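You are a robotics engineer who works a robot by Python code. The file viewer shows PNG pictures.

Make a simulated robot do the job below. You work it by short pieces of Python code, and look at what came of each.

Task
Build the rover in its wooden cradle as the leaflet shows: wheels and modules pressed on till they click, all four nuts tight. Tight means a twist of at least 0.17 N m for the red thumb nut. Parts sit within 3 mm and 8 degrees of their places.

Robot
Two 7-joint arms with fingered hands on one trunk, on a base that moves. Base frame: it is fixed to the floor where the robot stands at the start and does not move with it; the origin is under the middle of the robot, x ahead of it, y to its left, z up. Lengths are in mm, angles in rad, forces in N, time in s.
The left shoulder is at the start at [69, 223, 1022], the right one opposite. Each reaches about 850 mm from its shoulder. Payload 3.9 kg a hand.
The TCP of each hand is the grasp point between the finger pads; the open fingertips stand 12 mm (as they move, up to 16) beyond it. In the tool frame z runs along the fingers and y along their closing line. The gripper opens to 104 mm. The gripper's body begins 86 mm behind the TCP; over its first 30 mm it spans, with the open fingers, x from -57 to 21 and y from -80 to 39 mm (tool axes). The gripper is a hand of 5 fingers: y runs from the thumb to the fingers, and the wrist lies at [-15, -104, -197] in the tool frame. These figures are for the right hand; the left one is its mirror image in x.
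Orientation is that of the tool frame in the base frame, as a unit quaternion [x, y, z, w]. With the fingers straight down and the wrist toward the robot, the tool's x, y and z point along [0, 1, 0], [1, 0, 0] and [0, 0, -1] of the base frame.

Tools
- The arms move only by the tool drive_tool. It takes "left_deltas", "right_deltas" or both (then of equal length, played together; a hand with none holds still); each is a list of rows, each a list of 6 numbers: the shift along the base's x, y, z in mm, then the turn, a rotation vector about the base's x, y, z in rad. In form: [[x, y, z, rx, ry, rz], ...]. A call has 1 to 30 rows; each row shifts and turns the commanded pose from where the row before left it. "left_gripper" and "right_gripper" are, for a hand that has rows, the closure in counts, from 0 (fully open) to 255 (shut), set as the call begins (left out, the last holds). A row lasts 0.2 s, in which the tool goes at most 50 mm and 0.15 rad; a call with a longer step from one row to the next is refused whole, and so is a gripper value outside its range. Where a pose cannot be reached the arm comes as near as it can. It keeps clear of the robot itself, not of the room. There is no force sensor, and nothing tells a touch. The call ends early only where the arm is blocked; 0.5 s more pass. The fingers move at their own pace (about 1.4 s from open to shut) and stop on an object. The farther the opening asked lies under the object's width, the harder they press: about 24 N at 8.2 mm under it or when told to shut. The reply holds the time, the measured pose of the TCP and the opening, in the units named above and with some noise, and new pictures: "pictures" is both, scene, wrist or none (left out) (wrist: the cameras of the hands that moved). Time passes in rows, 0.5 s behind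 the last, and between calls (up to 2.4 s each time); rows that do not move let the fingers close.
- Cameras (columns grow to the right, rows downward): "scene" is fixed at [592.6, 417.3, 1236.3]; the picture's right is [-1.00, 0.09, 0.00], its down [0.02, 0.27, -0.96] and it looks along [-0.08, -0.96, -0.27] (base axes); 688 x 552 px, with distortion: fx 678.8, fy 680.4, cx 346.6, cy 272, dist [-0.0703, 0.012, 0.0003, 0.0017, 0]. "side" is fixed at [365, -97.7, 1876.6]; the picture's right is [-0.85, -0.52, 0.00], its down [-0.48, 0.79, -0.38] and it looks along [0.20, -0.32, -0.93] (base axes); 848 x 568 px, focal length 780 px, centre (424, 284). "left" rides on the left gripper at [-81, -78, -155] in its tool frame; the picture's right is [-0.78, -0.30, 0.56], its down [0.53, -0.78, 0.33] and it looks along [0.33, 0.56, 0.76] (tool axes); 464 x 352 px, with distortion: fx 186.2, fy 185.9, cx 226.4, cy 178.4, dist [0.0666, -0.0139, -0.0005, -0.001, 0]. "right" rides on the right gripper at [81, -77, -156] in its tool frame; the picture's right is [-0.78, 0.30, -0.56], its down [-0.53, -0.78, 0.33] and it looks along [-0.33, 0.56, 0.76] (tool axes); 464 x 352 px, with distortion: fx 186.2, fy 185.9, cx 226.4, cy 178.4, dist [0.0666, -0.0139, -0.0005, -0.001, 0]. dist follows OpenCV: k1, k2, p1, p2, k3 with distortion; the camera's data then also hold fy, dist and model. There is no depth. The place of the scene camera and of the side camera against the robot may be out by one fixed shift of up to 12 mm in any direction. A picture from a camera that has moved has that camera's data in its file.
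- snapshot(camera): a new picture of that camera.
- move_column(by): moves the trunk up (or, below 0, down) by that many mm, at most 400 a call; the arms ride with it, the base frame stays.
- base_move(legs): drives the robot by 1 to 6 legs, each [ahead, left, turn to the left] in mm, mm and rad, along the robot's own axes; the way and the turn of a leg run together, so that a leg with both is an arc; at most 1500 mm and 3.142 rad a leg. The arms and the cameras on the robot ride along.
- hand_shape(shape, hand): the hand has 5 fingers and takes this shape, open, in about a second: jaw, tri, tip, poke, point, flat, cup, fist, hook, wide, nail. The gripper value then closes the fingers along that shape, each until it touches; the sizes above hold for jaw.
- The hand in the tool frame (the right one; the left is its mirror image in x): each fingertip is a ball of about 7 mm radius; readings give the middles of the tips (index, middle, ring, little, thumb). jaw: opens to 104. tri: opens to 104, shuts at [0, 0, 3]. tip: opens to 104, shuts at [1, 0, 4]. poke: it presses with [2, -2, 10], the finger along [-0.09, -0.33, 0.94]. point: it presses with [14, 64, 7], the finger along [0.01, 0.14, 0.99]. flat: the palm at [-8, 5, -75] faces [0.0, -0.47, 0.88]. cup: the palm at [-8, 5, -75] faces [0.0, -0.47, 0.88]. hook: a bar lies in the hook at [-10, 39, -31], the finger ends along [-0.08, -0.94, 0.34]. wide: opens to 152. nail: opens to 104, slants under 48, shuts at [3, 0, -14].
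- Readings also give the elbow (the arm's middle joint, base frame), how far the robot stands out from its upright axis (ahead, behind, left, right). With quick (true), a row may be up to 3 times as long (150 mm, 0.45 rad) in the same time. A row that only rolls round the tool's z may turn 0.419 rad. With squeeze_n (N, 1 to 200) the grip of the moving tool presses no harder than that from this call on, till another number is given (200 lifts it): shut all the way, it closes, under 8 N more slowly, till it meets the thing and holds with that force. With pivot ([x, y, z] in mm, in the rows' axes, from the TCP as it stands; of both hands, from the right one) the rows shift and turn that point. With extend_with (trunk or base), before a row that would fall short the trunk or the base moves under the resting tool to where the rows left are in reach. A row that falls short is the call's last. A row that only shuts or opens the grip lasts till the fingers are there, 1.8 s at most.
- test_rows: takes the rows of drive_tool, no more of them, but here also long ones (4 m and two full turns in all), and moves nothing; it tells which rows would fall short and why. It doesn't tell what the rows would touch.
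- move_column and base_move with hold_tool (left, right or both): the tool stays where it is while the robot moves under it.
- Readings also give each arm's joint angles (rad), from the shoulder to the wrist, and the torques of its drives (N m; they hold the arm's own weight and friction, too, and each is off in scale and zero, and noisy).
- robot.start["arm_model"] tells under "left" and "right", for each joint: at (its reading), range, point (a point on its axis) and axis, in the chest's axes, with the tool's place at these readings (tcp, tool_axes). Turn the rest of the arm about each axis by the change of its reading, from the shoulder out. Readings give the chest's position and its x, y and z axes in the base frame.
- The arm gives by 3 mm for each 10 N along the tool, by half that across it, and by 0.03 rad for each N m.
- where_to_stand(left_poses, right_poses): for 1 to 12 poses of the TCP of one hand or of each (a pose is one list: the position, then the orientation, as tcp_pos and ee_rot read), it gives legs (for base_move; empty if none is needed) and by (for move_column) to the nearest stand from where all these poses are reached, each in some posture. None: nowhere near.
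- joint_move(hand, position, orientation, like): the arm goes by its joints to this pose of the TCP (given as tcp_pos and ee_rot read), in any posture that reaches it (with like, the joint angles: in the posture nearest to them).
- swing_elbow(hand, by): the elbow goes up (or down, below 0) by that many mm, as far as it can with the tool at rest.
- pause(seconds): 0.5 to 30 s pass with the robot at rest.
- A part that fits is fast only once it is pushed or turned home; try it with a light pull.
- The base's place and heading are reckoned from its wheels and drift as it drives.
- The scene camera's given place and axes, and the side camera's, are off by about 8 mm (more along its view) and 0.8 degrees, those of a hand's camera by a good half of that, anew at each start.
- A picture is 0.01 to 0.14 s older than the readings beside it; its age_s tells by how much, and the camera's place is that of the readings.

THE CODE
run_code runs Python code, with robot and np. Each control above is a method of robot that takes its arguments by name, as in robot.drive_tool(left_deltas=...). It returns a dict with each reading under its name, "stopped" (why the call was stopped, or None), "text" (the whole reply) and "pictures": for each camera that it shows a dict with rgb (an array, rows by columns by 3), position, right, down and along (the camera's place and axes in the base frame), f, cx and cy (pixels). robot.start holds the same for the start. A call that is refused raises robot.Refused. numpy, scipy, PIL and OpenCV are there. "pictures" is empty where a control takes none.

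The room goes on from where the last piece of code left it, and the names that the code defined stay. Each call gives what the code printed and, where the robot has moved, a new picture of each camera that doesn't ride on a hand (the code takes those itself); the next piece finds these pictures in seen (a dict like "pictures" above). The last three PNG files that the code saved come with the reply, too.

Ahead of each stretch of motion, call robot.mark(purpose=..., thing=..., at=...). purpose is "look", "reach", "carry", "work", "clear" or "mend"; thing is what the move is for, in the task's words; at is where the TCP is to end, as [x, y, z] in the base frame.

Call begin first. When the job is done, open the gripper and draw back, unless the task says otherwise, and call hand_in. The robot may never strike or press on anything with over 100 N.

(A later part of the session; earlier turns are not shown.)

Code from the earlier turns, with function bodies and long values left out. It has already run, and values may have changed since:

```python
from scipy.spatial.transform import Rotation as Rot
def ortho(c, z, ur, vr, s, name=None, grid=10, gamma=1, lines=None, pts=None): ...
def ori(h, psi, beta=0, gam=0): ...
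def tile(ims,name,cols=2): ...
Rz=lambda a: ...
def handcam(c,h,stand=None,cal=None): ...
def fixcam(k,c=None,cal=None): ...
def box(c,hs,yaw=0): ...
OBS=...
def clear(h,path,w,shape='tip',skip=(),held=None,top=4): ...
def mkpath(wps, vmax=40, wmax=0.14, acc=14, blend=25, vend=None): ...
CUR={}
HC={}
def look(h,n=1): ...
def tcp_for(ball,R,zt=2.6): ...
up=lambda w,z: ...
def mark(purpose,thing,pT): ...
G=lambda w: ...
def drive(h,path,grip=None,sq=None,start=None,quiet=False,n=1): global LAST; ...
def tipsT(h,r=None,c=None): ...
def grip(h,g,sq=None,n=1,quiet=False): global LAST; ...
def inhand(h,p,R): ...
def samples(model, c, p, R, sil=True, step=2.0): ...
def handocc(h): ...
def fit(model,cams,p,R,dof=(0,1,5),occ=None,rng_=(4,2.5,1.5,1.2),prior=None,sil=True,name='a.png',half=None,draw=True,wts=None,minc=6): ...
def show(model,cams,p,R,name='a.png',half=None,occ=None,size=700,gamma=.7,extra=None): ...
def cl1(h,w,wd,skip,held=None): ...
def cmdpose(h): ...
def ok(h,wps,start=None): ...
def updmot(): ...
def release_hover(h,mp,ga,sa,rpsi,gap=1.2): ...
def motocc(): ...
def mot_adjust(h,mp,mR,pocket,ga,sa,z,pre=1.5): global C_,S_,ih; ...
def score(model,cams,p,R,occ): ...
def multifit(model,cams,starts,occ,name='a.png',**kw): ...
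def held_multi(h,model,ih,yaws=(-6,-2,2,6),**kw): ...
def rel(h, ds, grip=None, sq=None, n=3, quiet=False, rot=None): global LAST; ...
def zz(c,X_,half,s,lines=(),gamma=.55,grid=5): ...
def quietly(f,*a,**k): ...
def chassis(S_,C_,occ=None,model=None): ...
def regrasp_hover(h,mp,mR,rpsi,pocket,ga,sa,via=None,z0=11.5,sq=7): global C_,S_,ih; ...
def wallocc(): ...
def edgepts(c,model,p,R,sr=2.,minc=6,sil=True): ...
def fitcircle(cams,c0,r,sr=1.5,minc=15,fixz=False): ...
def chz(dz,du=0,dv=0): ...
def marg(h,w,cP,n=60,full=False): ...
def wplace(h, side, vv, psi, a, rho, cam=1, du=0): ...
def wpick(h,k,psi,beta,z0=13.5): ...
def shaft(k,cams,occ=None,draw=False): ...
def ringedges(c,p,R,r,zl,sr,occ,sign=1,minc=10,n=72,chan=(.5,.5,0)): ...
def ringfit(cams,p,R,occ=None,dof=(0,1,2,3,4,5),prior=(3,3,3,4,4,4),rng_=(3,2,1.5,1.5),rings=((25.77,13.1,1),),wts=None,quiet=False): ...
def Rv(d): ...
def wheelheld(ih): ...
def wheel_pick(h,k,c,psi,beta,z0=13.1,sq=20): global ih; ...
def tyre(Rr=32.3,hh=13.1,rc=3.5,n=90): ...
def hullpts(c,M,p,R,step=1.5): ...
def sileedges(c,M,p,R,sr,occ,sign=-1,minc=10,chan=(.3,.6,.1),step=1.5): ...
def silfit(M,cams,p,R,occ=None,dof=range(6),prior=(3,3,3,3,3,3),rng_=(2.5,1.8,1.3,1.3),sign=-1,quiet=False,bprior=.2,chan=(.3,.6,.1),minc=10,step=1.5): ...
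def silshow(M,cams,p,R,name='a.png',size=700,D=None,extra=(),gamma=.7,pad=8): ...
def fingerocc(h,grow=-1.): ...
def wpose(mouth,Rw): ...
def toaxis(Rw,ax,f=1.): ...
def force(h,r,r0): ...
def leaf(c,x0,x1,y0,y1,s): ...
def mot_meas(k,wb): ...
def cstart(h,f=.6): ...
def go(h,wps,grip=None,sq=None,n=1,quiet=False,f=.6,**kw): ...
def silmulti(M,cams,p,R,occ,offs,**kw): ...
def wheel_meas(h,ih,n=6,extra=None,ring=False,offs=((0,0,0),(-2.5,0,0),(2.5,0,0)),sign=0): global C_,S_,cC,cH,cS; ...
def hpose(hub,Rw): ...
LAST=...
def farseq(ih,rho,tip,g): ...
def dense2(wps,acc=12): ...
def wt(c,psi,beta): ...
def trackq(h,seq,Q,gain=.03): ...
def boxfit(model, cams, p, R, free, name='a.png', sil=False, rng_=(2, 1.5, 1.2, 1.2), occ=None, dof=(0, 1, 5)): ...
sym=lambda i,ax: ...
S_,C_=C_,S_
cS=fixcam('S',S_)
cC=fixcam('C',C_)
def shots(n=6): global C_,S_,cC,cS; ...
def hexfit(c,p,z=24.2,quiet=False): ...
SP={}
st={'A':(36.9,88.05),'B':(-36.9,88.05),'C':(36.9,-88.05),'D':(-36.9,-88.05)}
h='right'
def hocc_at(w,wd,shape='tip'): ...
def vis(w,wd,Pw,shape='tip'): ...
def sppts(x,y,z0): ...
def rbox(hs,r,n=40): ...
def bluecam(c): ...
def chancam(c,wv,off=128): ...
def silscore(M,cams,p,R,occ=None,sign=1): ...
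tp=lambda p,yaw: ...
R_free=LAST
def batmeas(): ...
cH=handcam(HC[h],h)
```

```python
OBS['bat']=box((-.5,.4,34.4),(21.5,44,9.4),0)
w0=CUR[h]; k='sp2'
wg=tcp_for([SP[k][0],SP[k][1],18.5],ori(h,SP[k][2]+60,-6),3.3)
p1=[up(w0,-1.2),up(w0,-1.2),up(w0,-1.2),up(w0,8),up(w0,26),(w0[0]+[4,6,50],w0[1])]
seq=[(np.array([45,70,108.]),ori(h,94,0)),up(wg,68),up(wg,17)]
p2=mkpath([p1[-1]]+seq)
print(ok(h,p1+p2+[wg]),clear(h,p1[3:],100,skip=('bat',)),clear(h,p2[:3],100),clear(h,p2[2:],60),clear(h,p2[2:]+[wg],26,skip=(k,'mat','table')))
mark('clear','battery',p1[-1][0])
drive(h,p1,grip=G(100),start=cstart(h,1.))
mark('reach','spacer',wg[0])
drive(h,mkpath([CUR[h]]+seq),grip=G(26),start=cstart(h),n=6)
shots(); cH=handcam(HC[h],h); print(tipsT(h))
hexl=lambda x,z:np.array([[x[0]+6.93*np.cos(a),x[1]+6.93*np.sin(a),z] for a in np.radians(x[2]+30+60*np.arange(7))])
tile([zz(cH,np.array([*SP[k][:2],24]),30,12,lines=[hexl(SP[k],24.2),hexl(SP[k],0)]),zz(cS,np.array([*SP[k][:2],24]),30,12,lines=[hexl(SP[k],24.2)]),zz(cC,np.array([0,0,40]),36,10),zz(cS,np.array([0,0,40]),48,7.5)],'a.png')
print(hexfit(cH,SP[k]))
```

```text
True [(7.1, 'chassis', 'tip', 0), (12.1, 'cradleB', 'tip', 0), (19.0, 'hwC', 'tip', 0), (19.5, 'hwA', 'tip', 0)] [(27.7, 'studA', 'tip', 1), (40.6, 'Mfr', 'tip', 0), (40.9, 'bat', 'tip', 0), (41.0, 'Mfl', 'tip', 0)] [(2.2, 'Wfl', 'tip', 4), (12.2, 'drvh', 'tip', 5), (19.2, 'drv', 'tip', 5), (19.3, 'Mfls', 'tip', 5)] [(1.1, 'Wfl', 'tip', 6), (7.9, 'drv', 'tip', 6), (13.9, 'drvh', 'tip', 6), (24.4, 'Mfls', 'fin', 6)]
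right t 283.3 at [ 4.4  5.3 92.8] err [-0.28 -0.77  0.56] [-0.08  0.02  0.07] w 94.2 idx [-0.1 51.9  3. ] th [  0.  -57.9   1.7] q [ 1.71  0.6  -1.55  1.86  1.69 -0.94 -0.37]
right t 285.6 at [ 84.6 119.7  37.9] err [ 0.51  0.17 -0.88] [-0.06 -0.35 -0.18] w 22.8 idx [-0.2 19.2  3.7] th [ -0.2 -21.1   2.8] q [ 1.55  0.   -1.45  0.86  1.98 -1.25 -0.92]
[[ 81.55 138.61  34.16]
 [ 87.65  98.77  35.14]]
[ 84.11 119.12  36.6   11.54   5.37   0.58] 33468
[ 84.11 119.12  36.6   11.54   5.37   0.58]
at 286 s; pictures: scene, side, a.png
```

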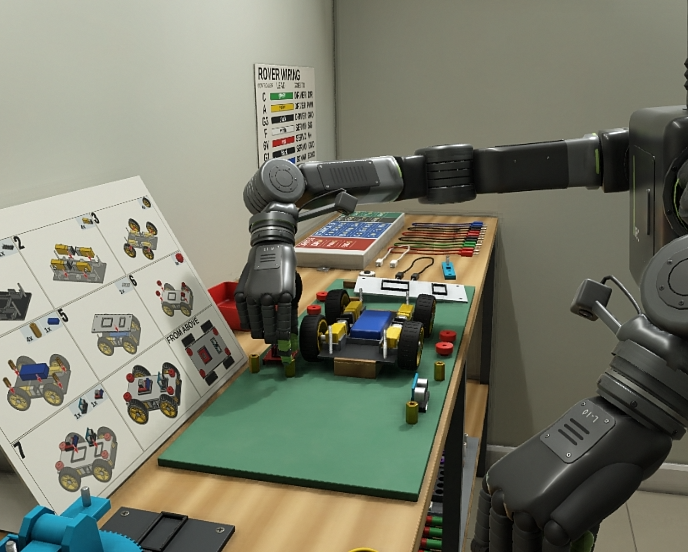

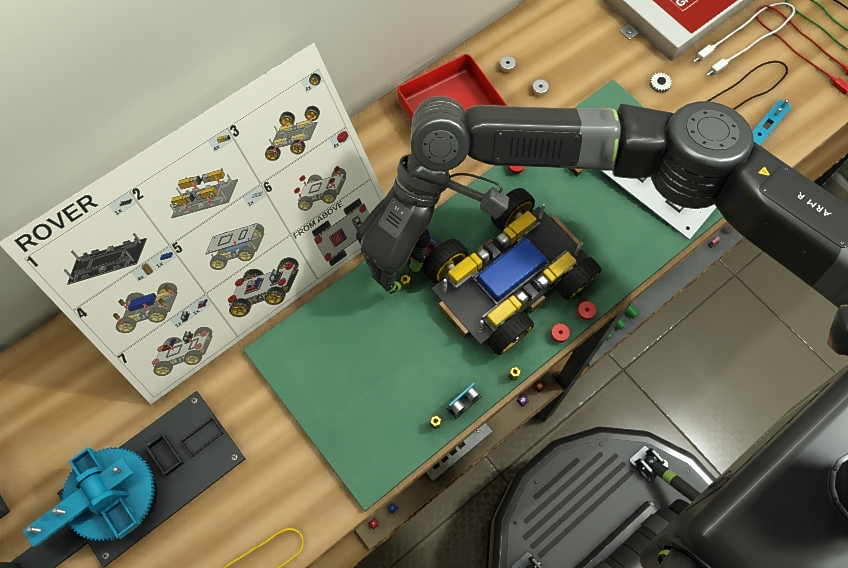

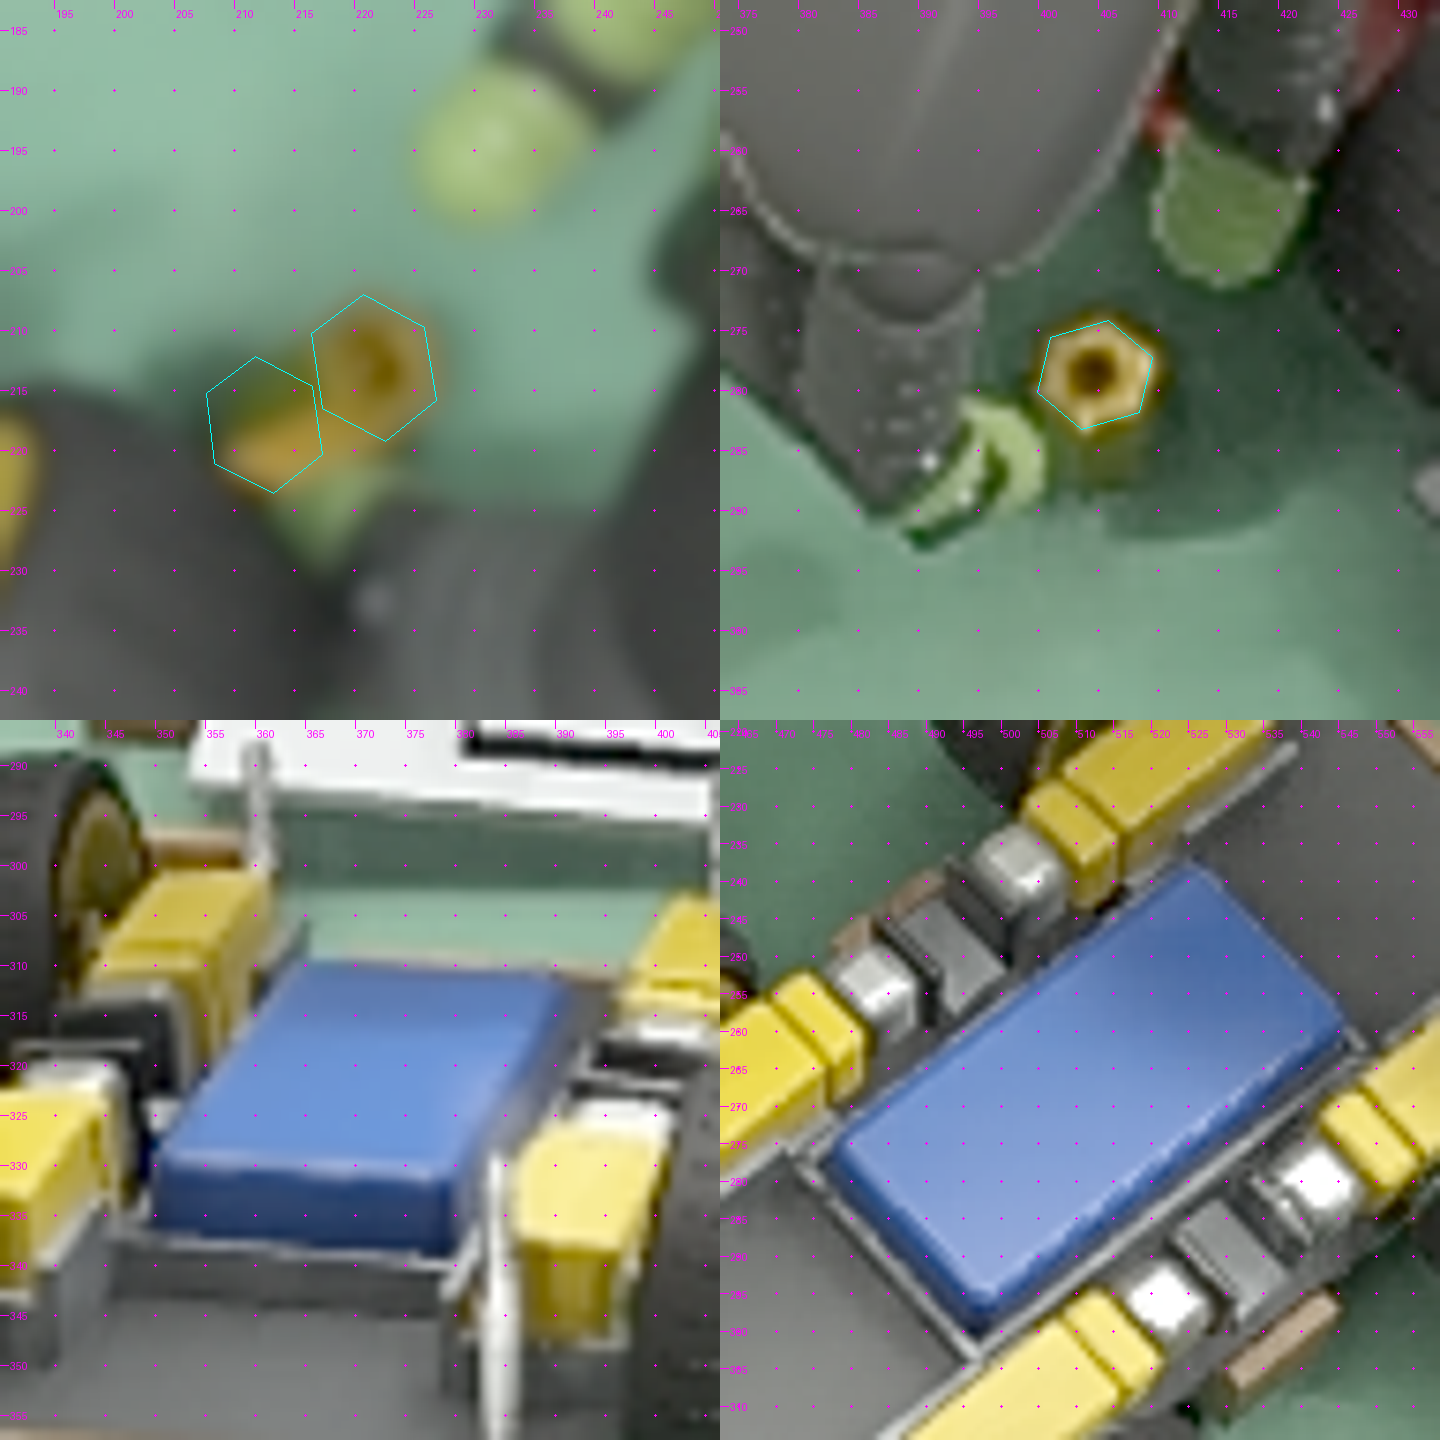

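```python
rel(h,[(-.2,.1,-8),(0,0,-5.2),(0,0,-3)],quiet=True); print(tipsT(h))
grip(h,255,sq=6,n=6); print(tipsT(h))
shots(); cH=handcam(HC[h],h)
def spview(x,z0=0,half=22,s=14,name='a.png',extra=()):
    tile([zz(c,np.array([x[0],x[1],z0+10]),half,s,lines=[hexl(x,z0+24.2),hexl(x,z0)]+list(extra)) for c in (cH,cS,cC)],name,cols=3)
spview(SP[k],half=20,s=14); print(hexfit(cS,SP[k]))
```

```text
[[ 80.95 138.91  19.43]
 [ 87.12  99.09  20.5 ]]
right t 287.8 at [ 84.  119.7  23. ] err [0.16 0.08 0.37] [-0.18 -0.27 -0.09] w 7.5 idx [ 0.9 11.8  4.6] th [  0.3 -12.7   3.1] q [ 1.54  0.   -1.5   0.85  2.01 -1.22 -0.94]
[[ 80.91 131.1   18.42]
 [ 85.34 107.    19.95]]
[ 83.7  118.6   37.85   9.53   8.89   0.76] 66009
[ 83.7  118.6   37.85   9.53   8.89   0.76]
at 288 s; pictures: scene, side, a.png
```

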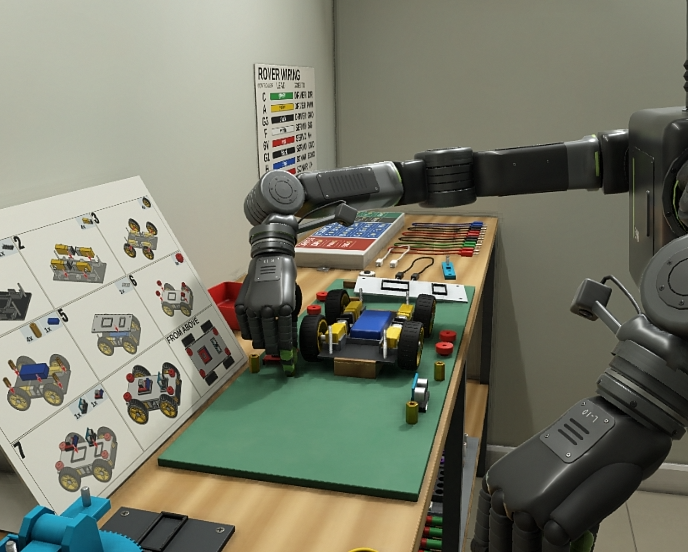

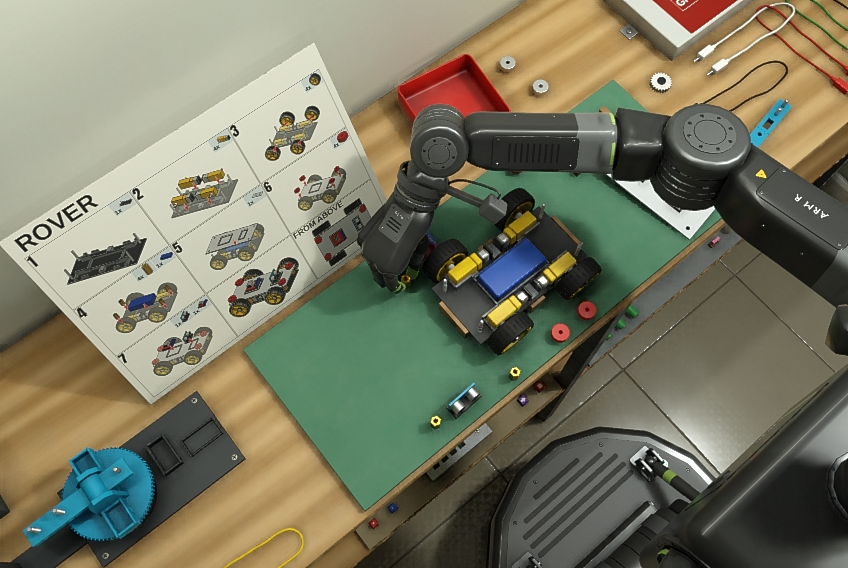

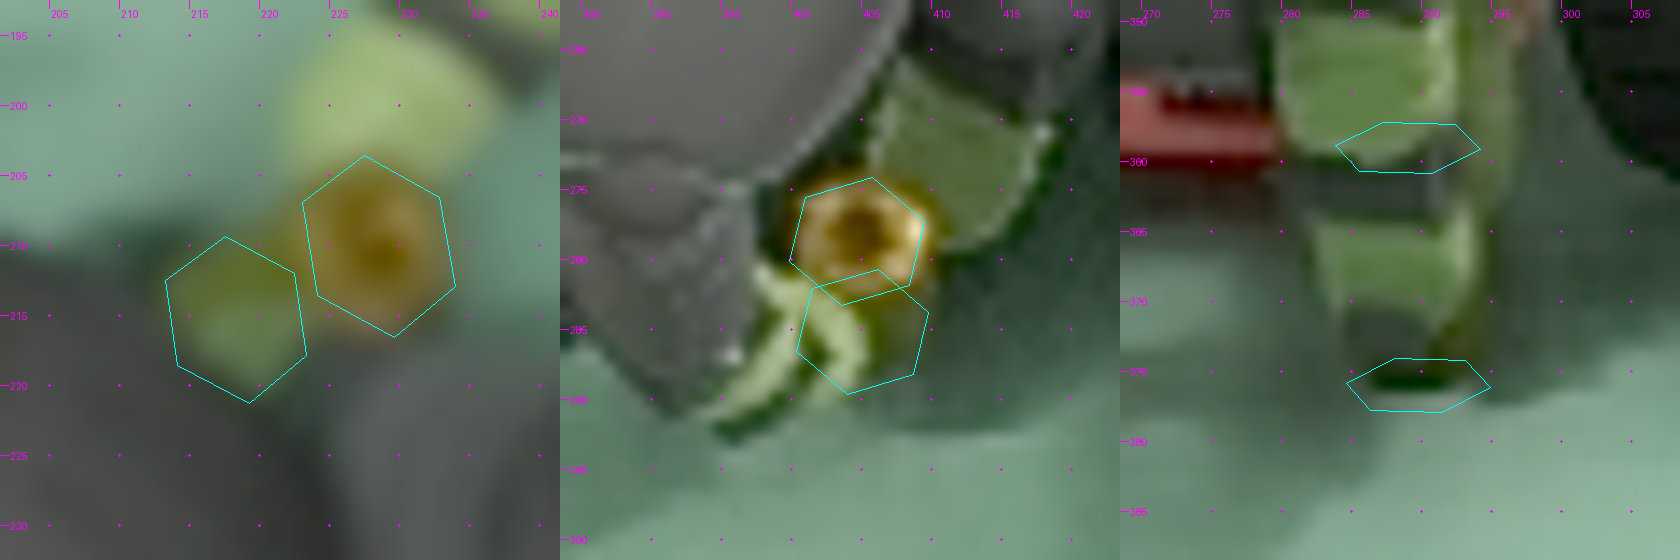

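```python
HEX=np.array([[6.93*np.cos(a),6.93*np.sin(a),z] for a in np.radians(30+60*np.arange(6)) for z in (0,24.2)])
chp,chR=chassis(S_,C_,handocc(h))
STUD={q:chp[:2]+(chR@np.array([*st[q],0]))[:2] for q in st}; print(STUD)
ihs=inhand(h,[83.75,119.2,0],Rz(np.radians(SP[k][2]))); print(ihs[0])
def sptool(p,psi):
    R=CUR[h][1]; psi0=np.degrees(np.arctan2(R[1,1],R[0,1])); Rt=Rz(np.radians(psi-psi0))@R
    return np.array(p,float)-Rt@ihs[0],Rt
w0=CUR[h]
seq=[sptool((84,121,40),97),sptool((62,108,78),78),sptool((*STUD['A'],78),62),sptool((*STUD['A'],68),62)]
path=mkpath([w0]+seq,vmax=30,blend=14)
held=np.c_[ihs[0]+np.array([[0,0,z] for z in (5,12,19)])@ihs[1].T,np.full(3,7.)]
print(len(path),ok(h,path),clear(h,path,12,skip=('mat','table',k),held=held))
```

```text
chassis [-0.42  0.25  0.  ] 0.32 base [-0.27 -0.03  0.  ]
{'A': array([35.99, 88.51]), 'B': array([-37.81,  88.09]), 'C': array([ 36.97, -87.59]), 'D': array([-36.83, -88.  ])}
[-1.96 -0.32 22.87]
8 True [(1.5, 'studA', 'held', 7), (3.1, 'Wfl', 'fin', 0), (22.7, 'Mfl', 'held', 7), (23.8, 'drv', 'tip', 0)]
at 288 s; pictures: scene, side
```

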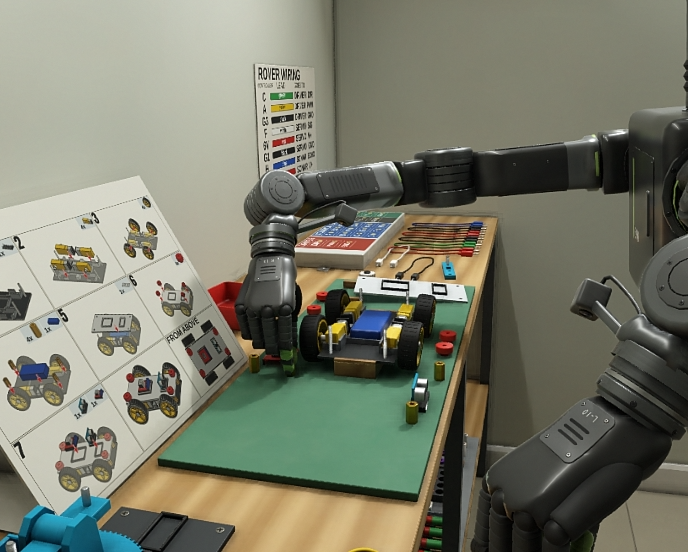

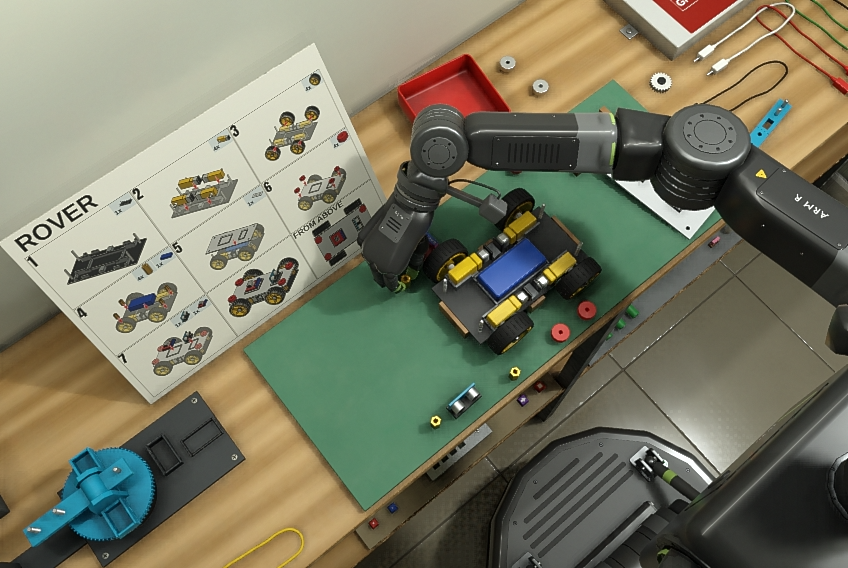

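```python
S9,C9=S_,C_
seq=[sptool((85,122,40),97),sptool((64,110,79),78),sptool((*STUD['A'],79),62),sptool((*STUD['A'],68.5),62)]
mark('carry','spacer',sptool((*STUD['A'],36),62)[0])
drive(h,mkpath([w0]+seq,vmax=30,blend=14),start=cstart(h),n=10); R_free=LAST
shots(12); cH=handcam(HC[h],h)
def hexlines(p,R):
    T=HEX[1::2]; B=HEX[0::2]; return [p+np.vstack([T,T[:1]])@R.T,p+np.vstack([B,B[:1]])@R.T]
def studl(q):
    a=np.linspace(0,6.29,13); return [np.c_[STUD[q][0]+2.3*np.cos(a),STUD[q][1]+2.3*np.sin(a),np.full(13,64.2)],np.array([[*STUD[q],64.2],[*STUD[q],45]])]
def spv(p,R,q,half=20,s=14):
    tile([zz(c,p+[0,0,6],half,s,lines=L,gamma=.6) for L in (hexlines(p,R)+studl(q),[]) for c in (cH,cS,cC)],'a.png',cols=3)
ps,Rs=CUR[h][0]+CUR[h][1]@ihs[0],CUR[h][1]@ihs[1]; print(ps); spv(ps,Rs,'A')
```

```text
right t 289.9 at [37.8 89.1 91.4] err [ 1.34  0.36 -0.09] [0.22 0.08 0.03] w 9.2 idx [ 0.9 12.1  4.7] th [  0.3 -12.7   3.1] q [ 1.79  0.33 -1.68  1.6   1.66 -0.85  0.24]
[37.29 88.95 68.41]
at 290 s; pictures: scene, side, a.png
```

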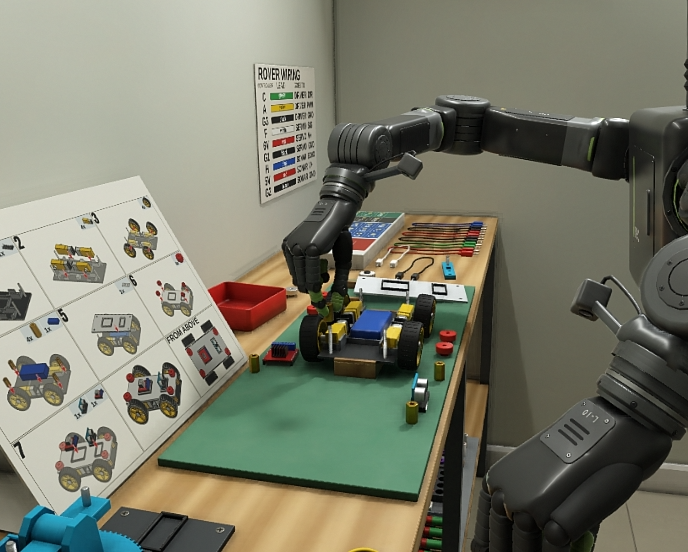

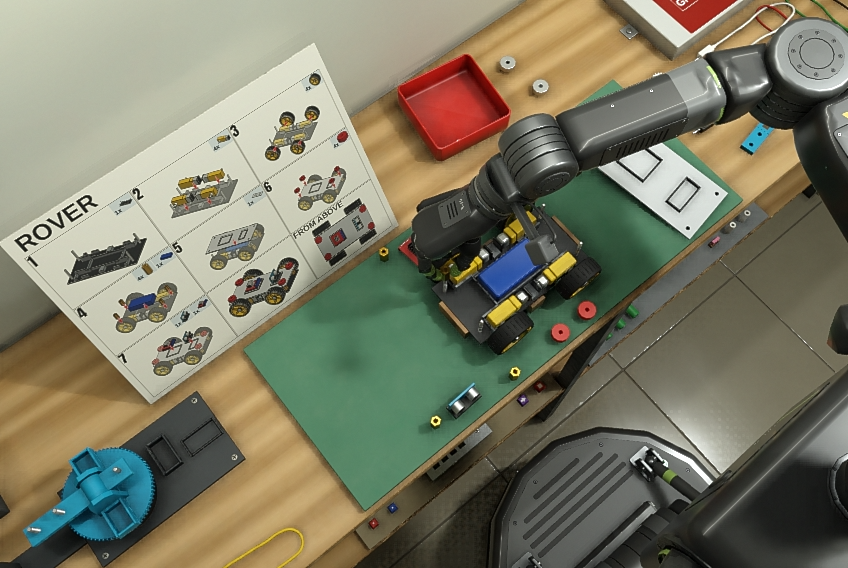

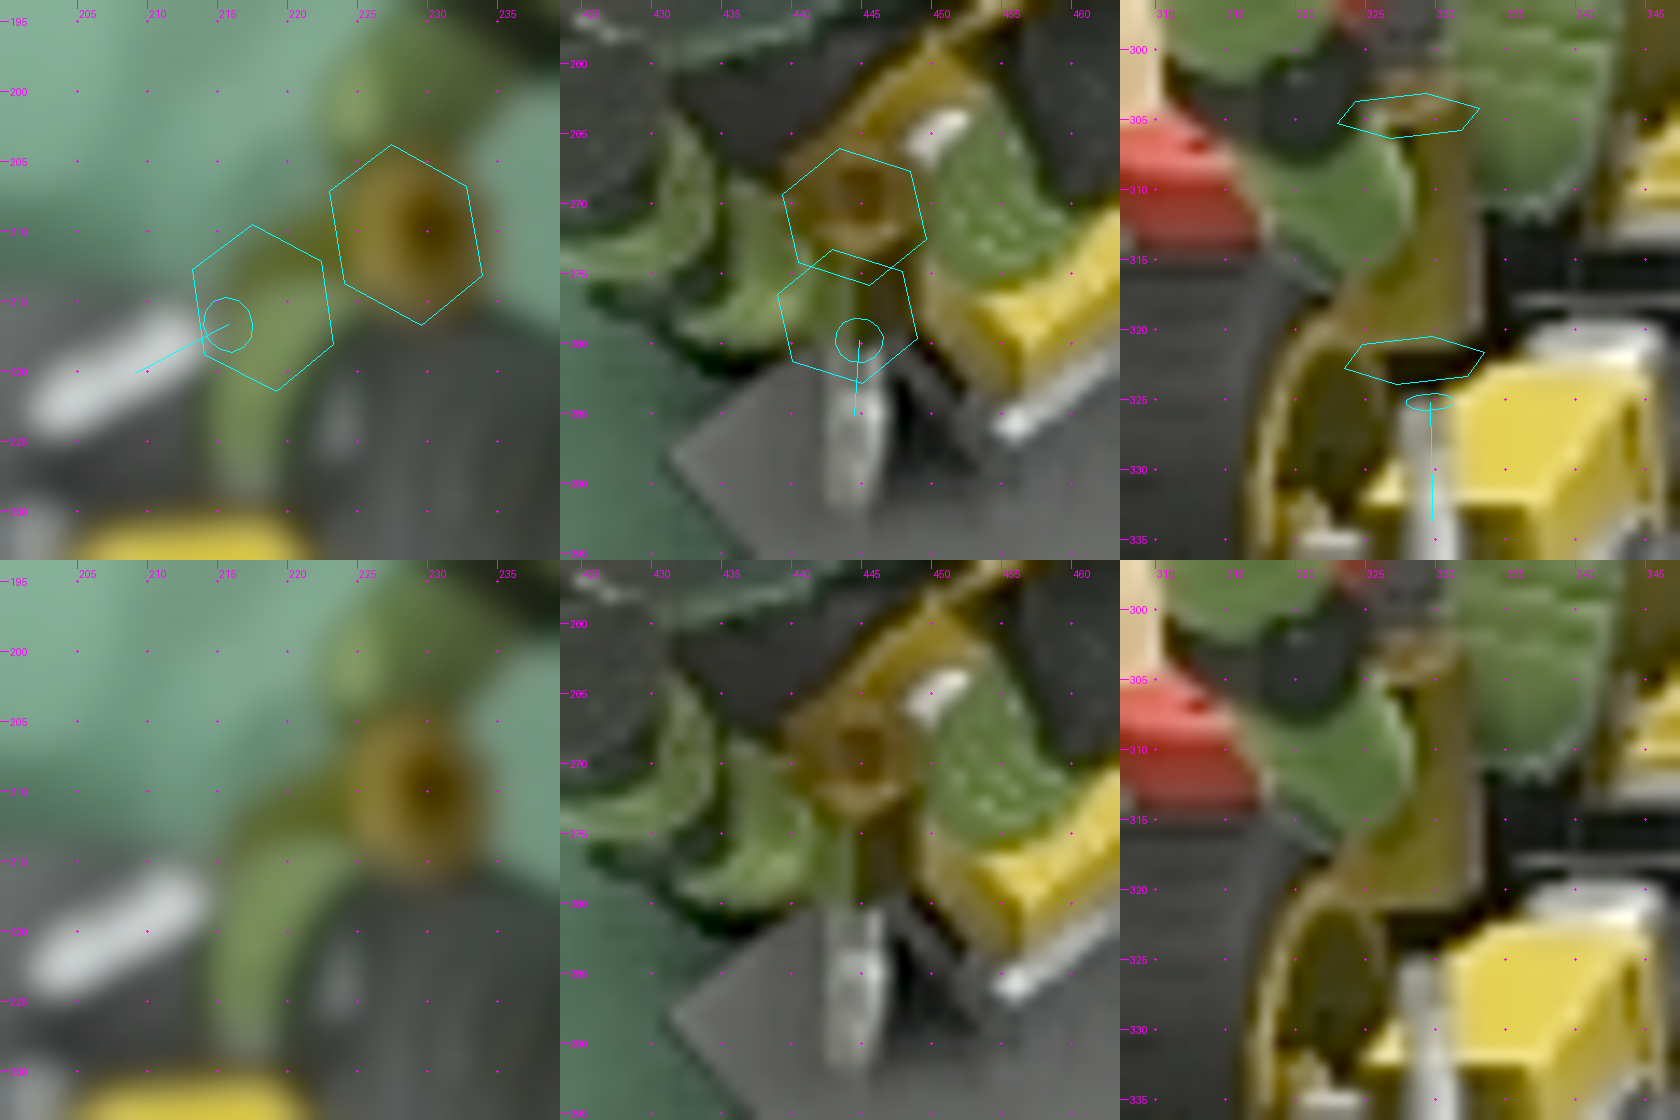

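```python
_samples0=samples if '_samples0' not in globals() else _samples0
def samples(model,c,p,R,sil=True,step=2.):
    if model[0][0]!='h': return _samples0(model,c,p,R,sil,step)
    _,r,z0,z1,rb=model[0]; e=R.T@(c['position']-p); pts=[];tan=[]
    V=np.array([[r*np.cos(a),r*np.sin(a),0] for a in np.radians(-30+60*np.arange(7))]); fv=[(e-(V[i]+V[i+1])/2)@(V[i]+V[i+1])>0 for i in range(6)]
    def ed(a,b,n):
        for t in np.linspace(.15,.85,n): pts.append(a+(b-a)*t); tan.append((b-a)/np.linalg.norm(b-a))
    for i in range(6):
        ed(V[i]+[0,0,z1],V[i+1]+[0,0,z1],4)
        if fv[i]: ed(V[i]+[0,0,z0],V[i+1]+[0,0,z0],4)
        if fv[i]!=fv[i-1] or (fv[i] and not sil): ed(V[i]+[0,0,z0],V[i]+[0,0,z1],10)
    if rb and e[2]-z1>.6*np.linalg.norm(e[:2]):
        for t in np.linspace(0,6.283,12,endpoint=False): pts.append(np.array([rb*np.cos(t),rb*np.sin(t),z1])); tan.append(np.array([-np.sin(t),np.cos(t),0]))
    return np.array(pts),np.array(tan)
SPM=[('h',6.93,0,24.2,2.9)]
# check on the standing ones
for q in ('sp3','sp4'):
    for H_ in (23.6,24.2):
        fit([('h',6.93,0,H_,2.9)],[cS,cC],(*SP[q][:2],0),Rz(np.radians(SP[q][2])),dof=range(6),rng_=(1.2,1,1),sil=False,draw=False,prior=(3,3,3,10,10,10))
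o=fingerocc(h,-2.); o[:,2]+=2.8
for d in ((0,0,2.8),(.8,-.8,2.8),(0,1,4),(0,-1,2)):
    pf=fit(SPM,[cS,cC],ps+d,Rs,dof=range(6),occ=o,rng_=(1.3,1,1,1),sil=False,prior=(3,3,3,3,3,6),draw=False)
show(SPM,[cS,cC],*pf,occ=o,half=14)
```

```text
fit [-94.33 210.65   0.51] shift [ 0.17 -0.21  0.51] rot [-0.68 -0.8   0.14] n [78, 65] med 0.38
fit [-94.28 210.57  -0.09] shift [ 0.22 -0.29 -0.09] rot [-0.86 -0.92  0.18] n [78, 64] med 0.37
fit [-110.     88.37    0.96] shift [ 0.02 -0.12  0.96] rot [-0.77  0.06 -0.29] n [71, 67] med 0.32
fit [-110.06   88.15    0.45] shift [-0.05 -0.34  0.45] rot [-1.3   0.16 -1.58] n [86, 67] med 0.36
fit [38.06 87.02 70.89] shift [ 0.77 -1.92 -0.32] rot [ -2.53   0.34 -12.34] n [75, 51] med 0.45
fit [37.9  87.62 71.  ] shift [-0.19 -0.53 -0.21] rot [-1.12  0.74  1.04] n [68, 51] med 0.55
fit [37.82 87.83 71.05] shift [ 0.53 -2.12 -1.36] rot [-0.82  0.94  1.21] n [66, 52] med 0.51
fit [38.34 87.68 70.8 ] shift [ 1.05 -0.27  0.39] rot [-0.06 -0.55  4.79] n [69, 55] med 0.6
at 290 s; pictures: a.png
```

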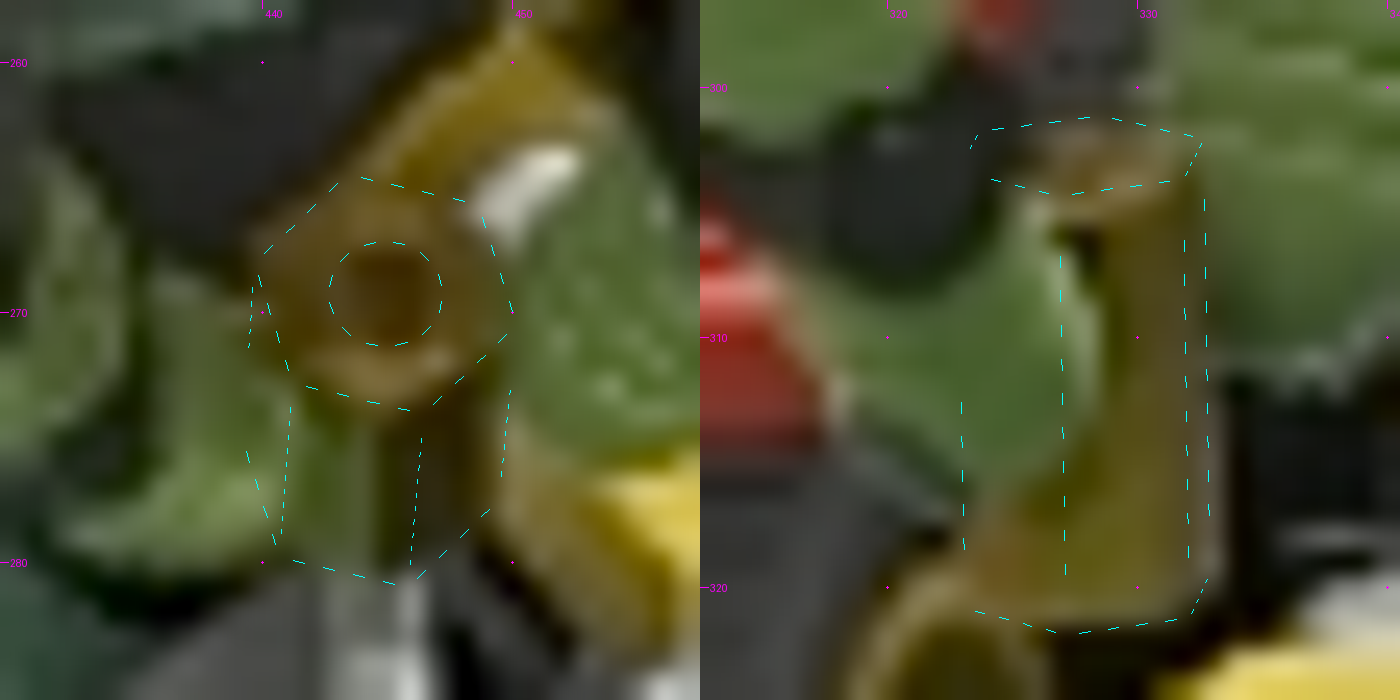

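```python
def studfit(q,cams,occ=None,draw=False):
    M=[('c',(0,0,0),(0,0,1),2.3,27.,64.2)]
    return fit(M,cams,(*STUD[q],0),np.eye(3),dof=(0,1),occ=occ,rng_=(1.3,1,1),draw=draw,half=18)
for q in st: studfit(q,[fixcam('S',S9),fixcam('C',C9)])
pf=fit(SPM,[cS,cC],(38,87.1,70.9),Rz(np.radians(-12))@Rs,dof=range(6),occ=o,rng_=(1.2,1,1),sil=False,prior=(3,3,3,3,3,6),draw=False)
print(np.degrees(Rot.from_matrix(pf[1]).as_rotvec()),pf[0]+pf[1]@[0,0,24.2])
def shiftcam(c,d): c=dict(c); c['position']=c['position']+np.array(d,float); return c
ims=[]
for d in ((0,0,2.6),(.7,-1,2.6)):
    c=shiftcam(cH,d); L=hexlines(*pf)+[np.array([[STUD['A'][0]+s*.64,STUD['A'][1]-s*2.2,z] for z in (25,64.2)]) for s in (1,-1)]
    ims.append(zz(c,pf[0],22,16,lines=L,gamma=.6))
ims+=[zz(c,pf[0]+[0,0,5],14,25,lines=hexlines(*pf)+studl('A'),gamma=.6) for c in (cS,cC)]
tile(ims,'a.png')
```

```text
fit [35.65 88.48  0.  ] shift [-0.34 -0.02  0.  ] rot [0. 0. 0.] n [46, 46] med 0.72
fit [-38.12  88.18   0.  ] shift [-0.31  0.09  0.  ] rot [0. 0. 0.] n [45, 44] med 0.6
fit [ 36.64 -87.31   0.  ] shift [-0.33  0.29  0.  ] rot [0. 0. 0.] n [44, 42] med 0.46
fit [-37.37 -87.67   0.  ] shift [-0.54  0.34  0.  ] rot [0. 0. 0.] n [46, 37] med 0.45
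fit [38.13 86.95 70.82] shift [ 0.13 -0.15 -0.08] rot [-2.53  0.45 -0.63] n [74, 51] med 0.44
[ -2.34   0.29 -10.51] [38.34 87.92 95.  ]
at 290 s; pictures: a.png
```

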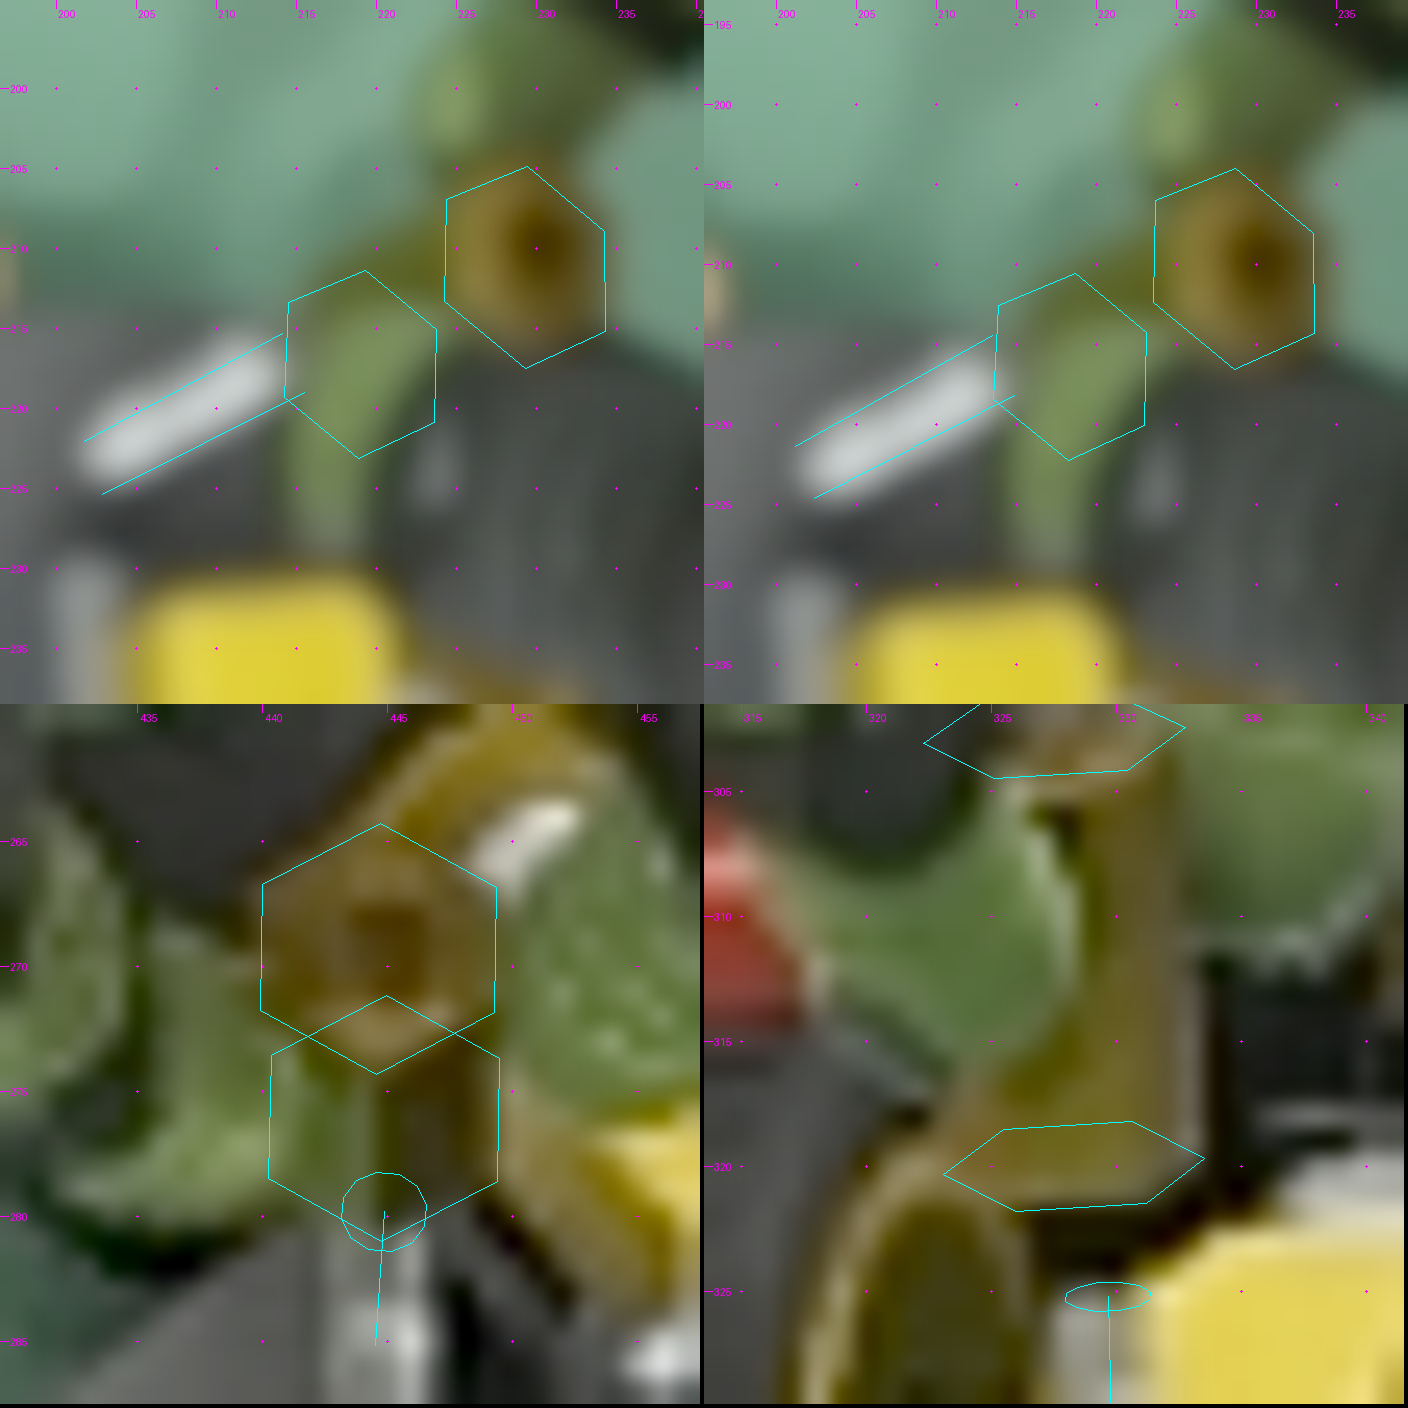

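```python
for q in st: STUD[q]=STUD[q]+[-.25,.1]
ihs=inhand(h,*pf)
rel(h,[(-2.1,.4,-3,2,0,0),(0,0,-2.3)],n=8)
def spmeas(q,dz=0,yaws=(0,),show_=True):
    global cH,ihs
    shots(10); cH=handcam(HC[h],h); p,R=CUR[h][0]+CUR[h][1]@ihs[0],CUR[h][1]@ihs[1]; print('pred',p.round(2)); o=fingerocc(h,-2.); o[:,2]+=dz
    out=[]
    for y in yaws:
        for d in ((0,0,0),(.7,-.7,0),(-.7,.7,0),(0,0,1),(0,0,-1))+(((0,0,2.5),(.7,-.7,2.5)) if len(yaws)>1 else ()):
            f=quietly(fit,SPM,[cS,cC],p+d,Rz(np.radians(y))@R,dof=range(6),occ=o,rng_=(1.3,1,1),sil=False,prior=(3,3,3,2,2,6),draw=False); out.append((score(SPM,[cS,cC],*f,o),f))
    out.sort(key=lambda x:-x[0]); 
    for s_,f in out[:4]: print(round(s_,1),f[0].round(2),f[1][:,2].round(3),round(np.degrees(np.arctan2(f[1][1,0],f[1][0,0])),1))
    f=out[0][1]; print('stud-foot',(STUD[q]-f[0][:2]).round(2))
    c=shiftcam(cH,f[0]+f[1]@[0,0,20]-p-R@[0,0,20]+spmeas.off)
    tile([zz(c_,f[0]+[0,0,5],hf,560/2/hf,lines=L,gamma=.6) for L in (hexlines(*f)+studl(q),[]) for c_,hf in ((c,20),(cS,14),(cC,16))],'a.png',cols=3)
    return f
spmeas.off=np.array([.5,-.7,2.6])
pf=spmeas('A',2.6)
```

```text
right t 290.9 at [33.9 87.6 86.8] err [-0.48 -1.51  0.63] [-0.12 -0.09 -0.01] w 9.3 idx [ 0.9 12.1  4.7] th [  0.3 -12.7   3.1] q [ 1.77  0.35 -1.68  1.63  1.64 -0.82  0.25]
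pred [34.28 86.08 66.19]
54.0 [34.69 87.62 65.99] [0.03 0.01 1.  ] -10.7
53.9 [34.75 87.69 66.22] [0.02 0.01 1.  ] -11.5
53.6 [34.76 87.74 66.04] [0.02 0.01 1.  ] -10.0
52.0 [34.32 87.67 66.29] [0.04 0.01 1.  ] -8.5
stud-foot [1.04 0.98]
at 291 s; pictures: scene, side, a.png
```

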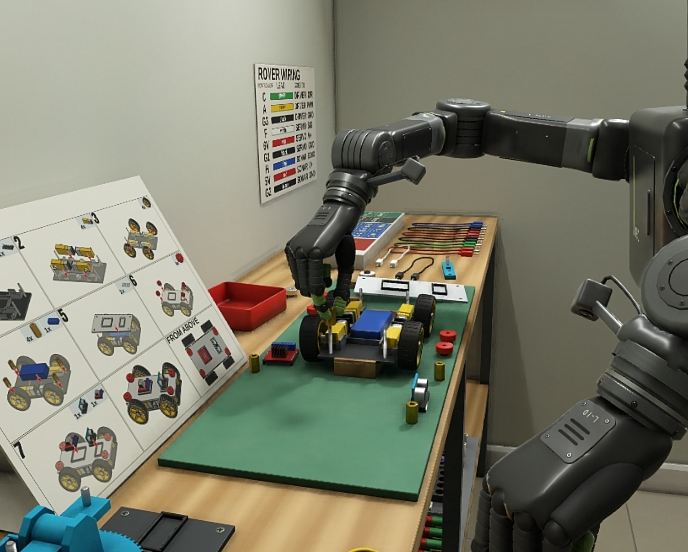

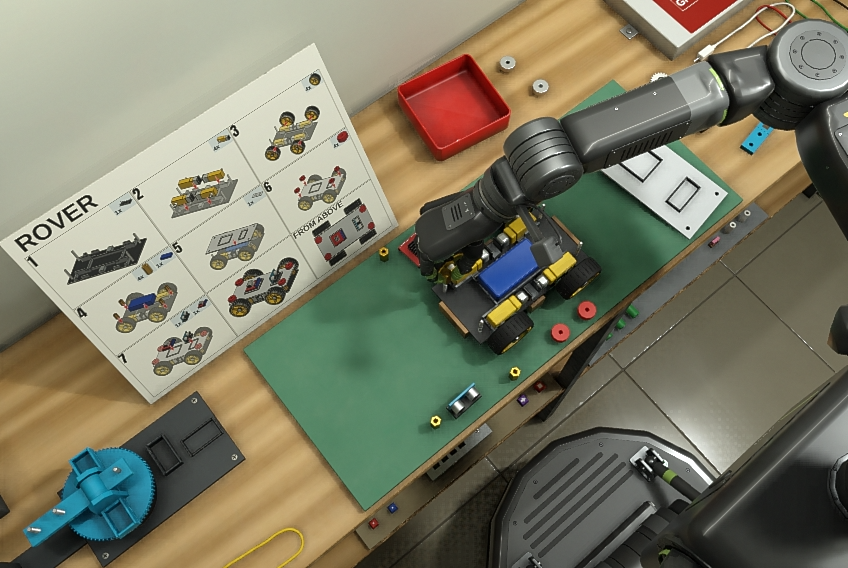

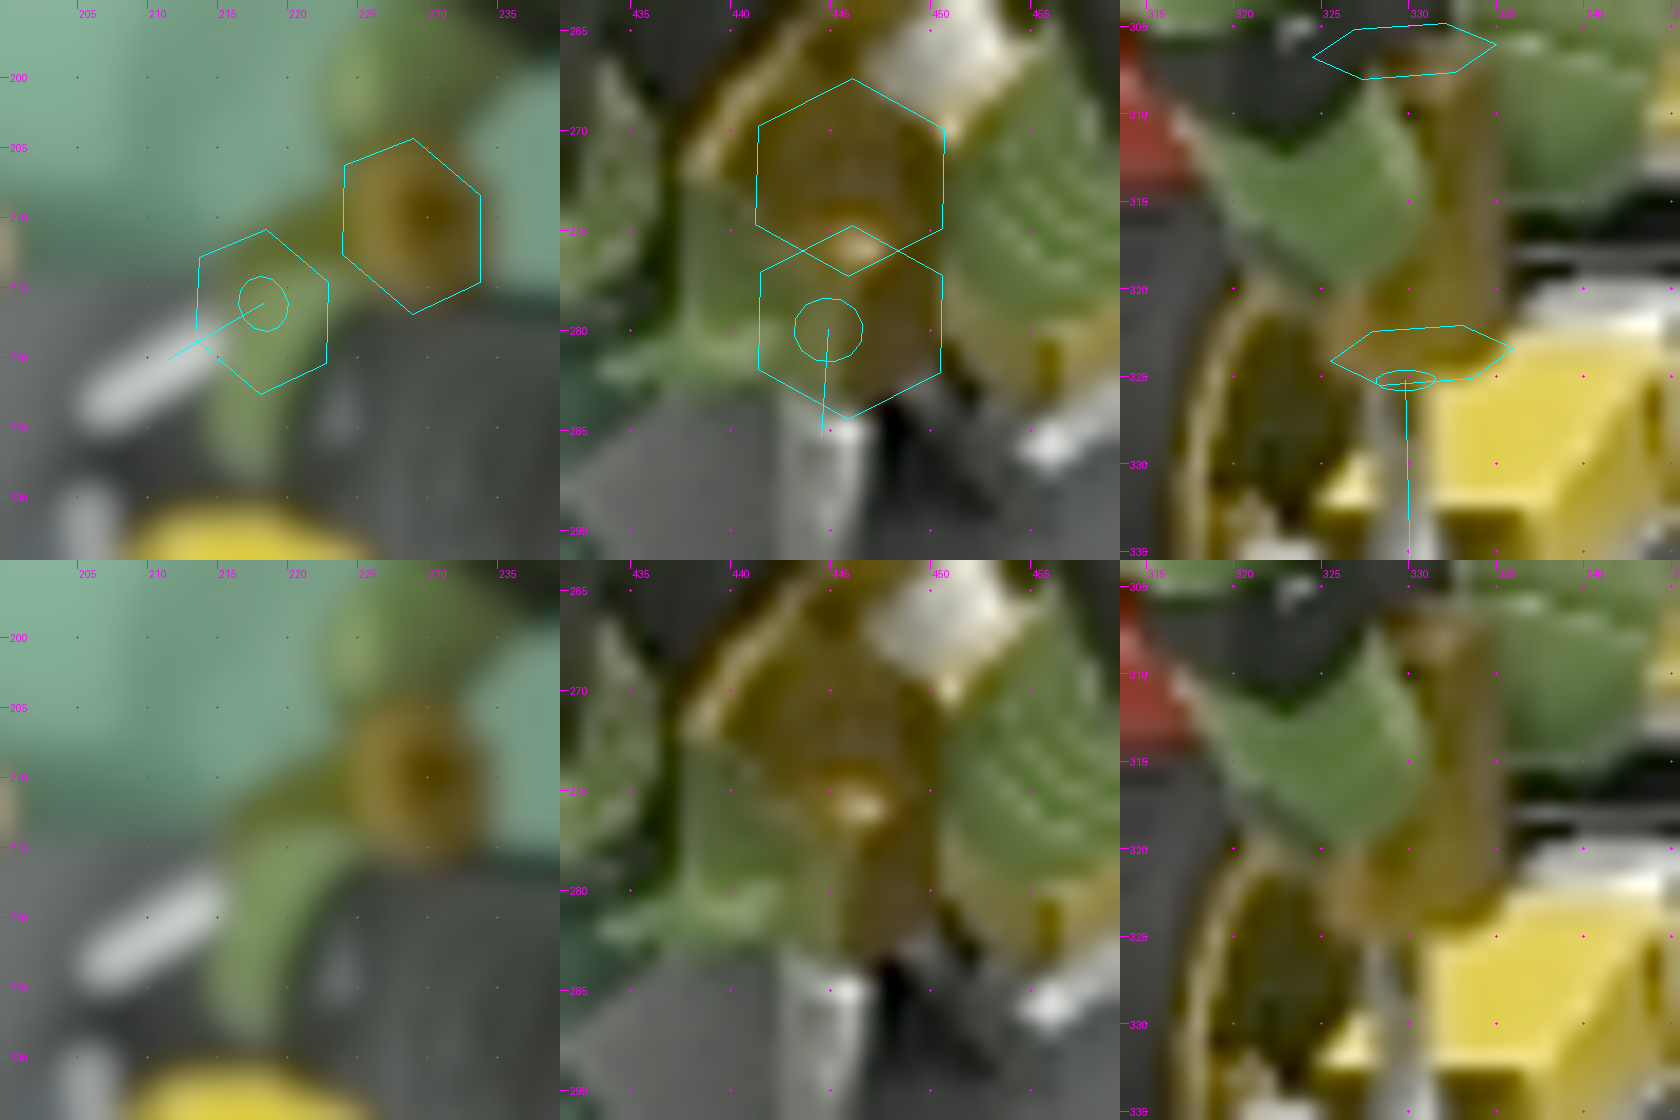

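```python
ihs=inhand(h,*pf)
rel(h,[(.85,.85,-.3),(0,0,-1.5),(0,0,-3.2)],n=8); print(force(h,LAST,R_free))
pf=spmeas('A',2.6)
```

```text
right t 291.7 at [35.8 88.3 81. ] err [ 0.58 -1.7  -0.14] [-0.04 -0.07  0.01] w 9.3 idx [ 0.9 12.1  4.7] th [  0.3 -12.7   3.1] q [ 1.76  0.35 -1.68  1.62  1.63 -0.81  0.24]
(array([ 0.4,  1.7, -1.1]), array([ 0.35, -0.4 , -0.12,  0.15, -0.11, -0.07,  0.03]))
pred [36.6  88.31 60.21]
59.1 [37.14 88.09 59.84] [-0.    0.01  1.  ] -10.5
59.0 [37.05 88.14 59.81] [-0.    0.01  1.  ] -10.3
58.7 [36.97 87.78 59.64] [-0.    0.01  1.  ] -13.7
58.6 [36.96 87.79 59.72] [-0.    0.01  1.  ] -13.2
stud-foot [-1.4   0.51]
at 292 s; pictures: scene, side, a.png
```

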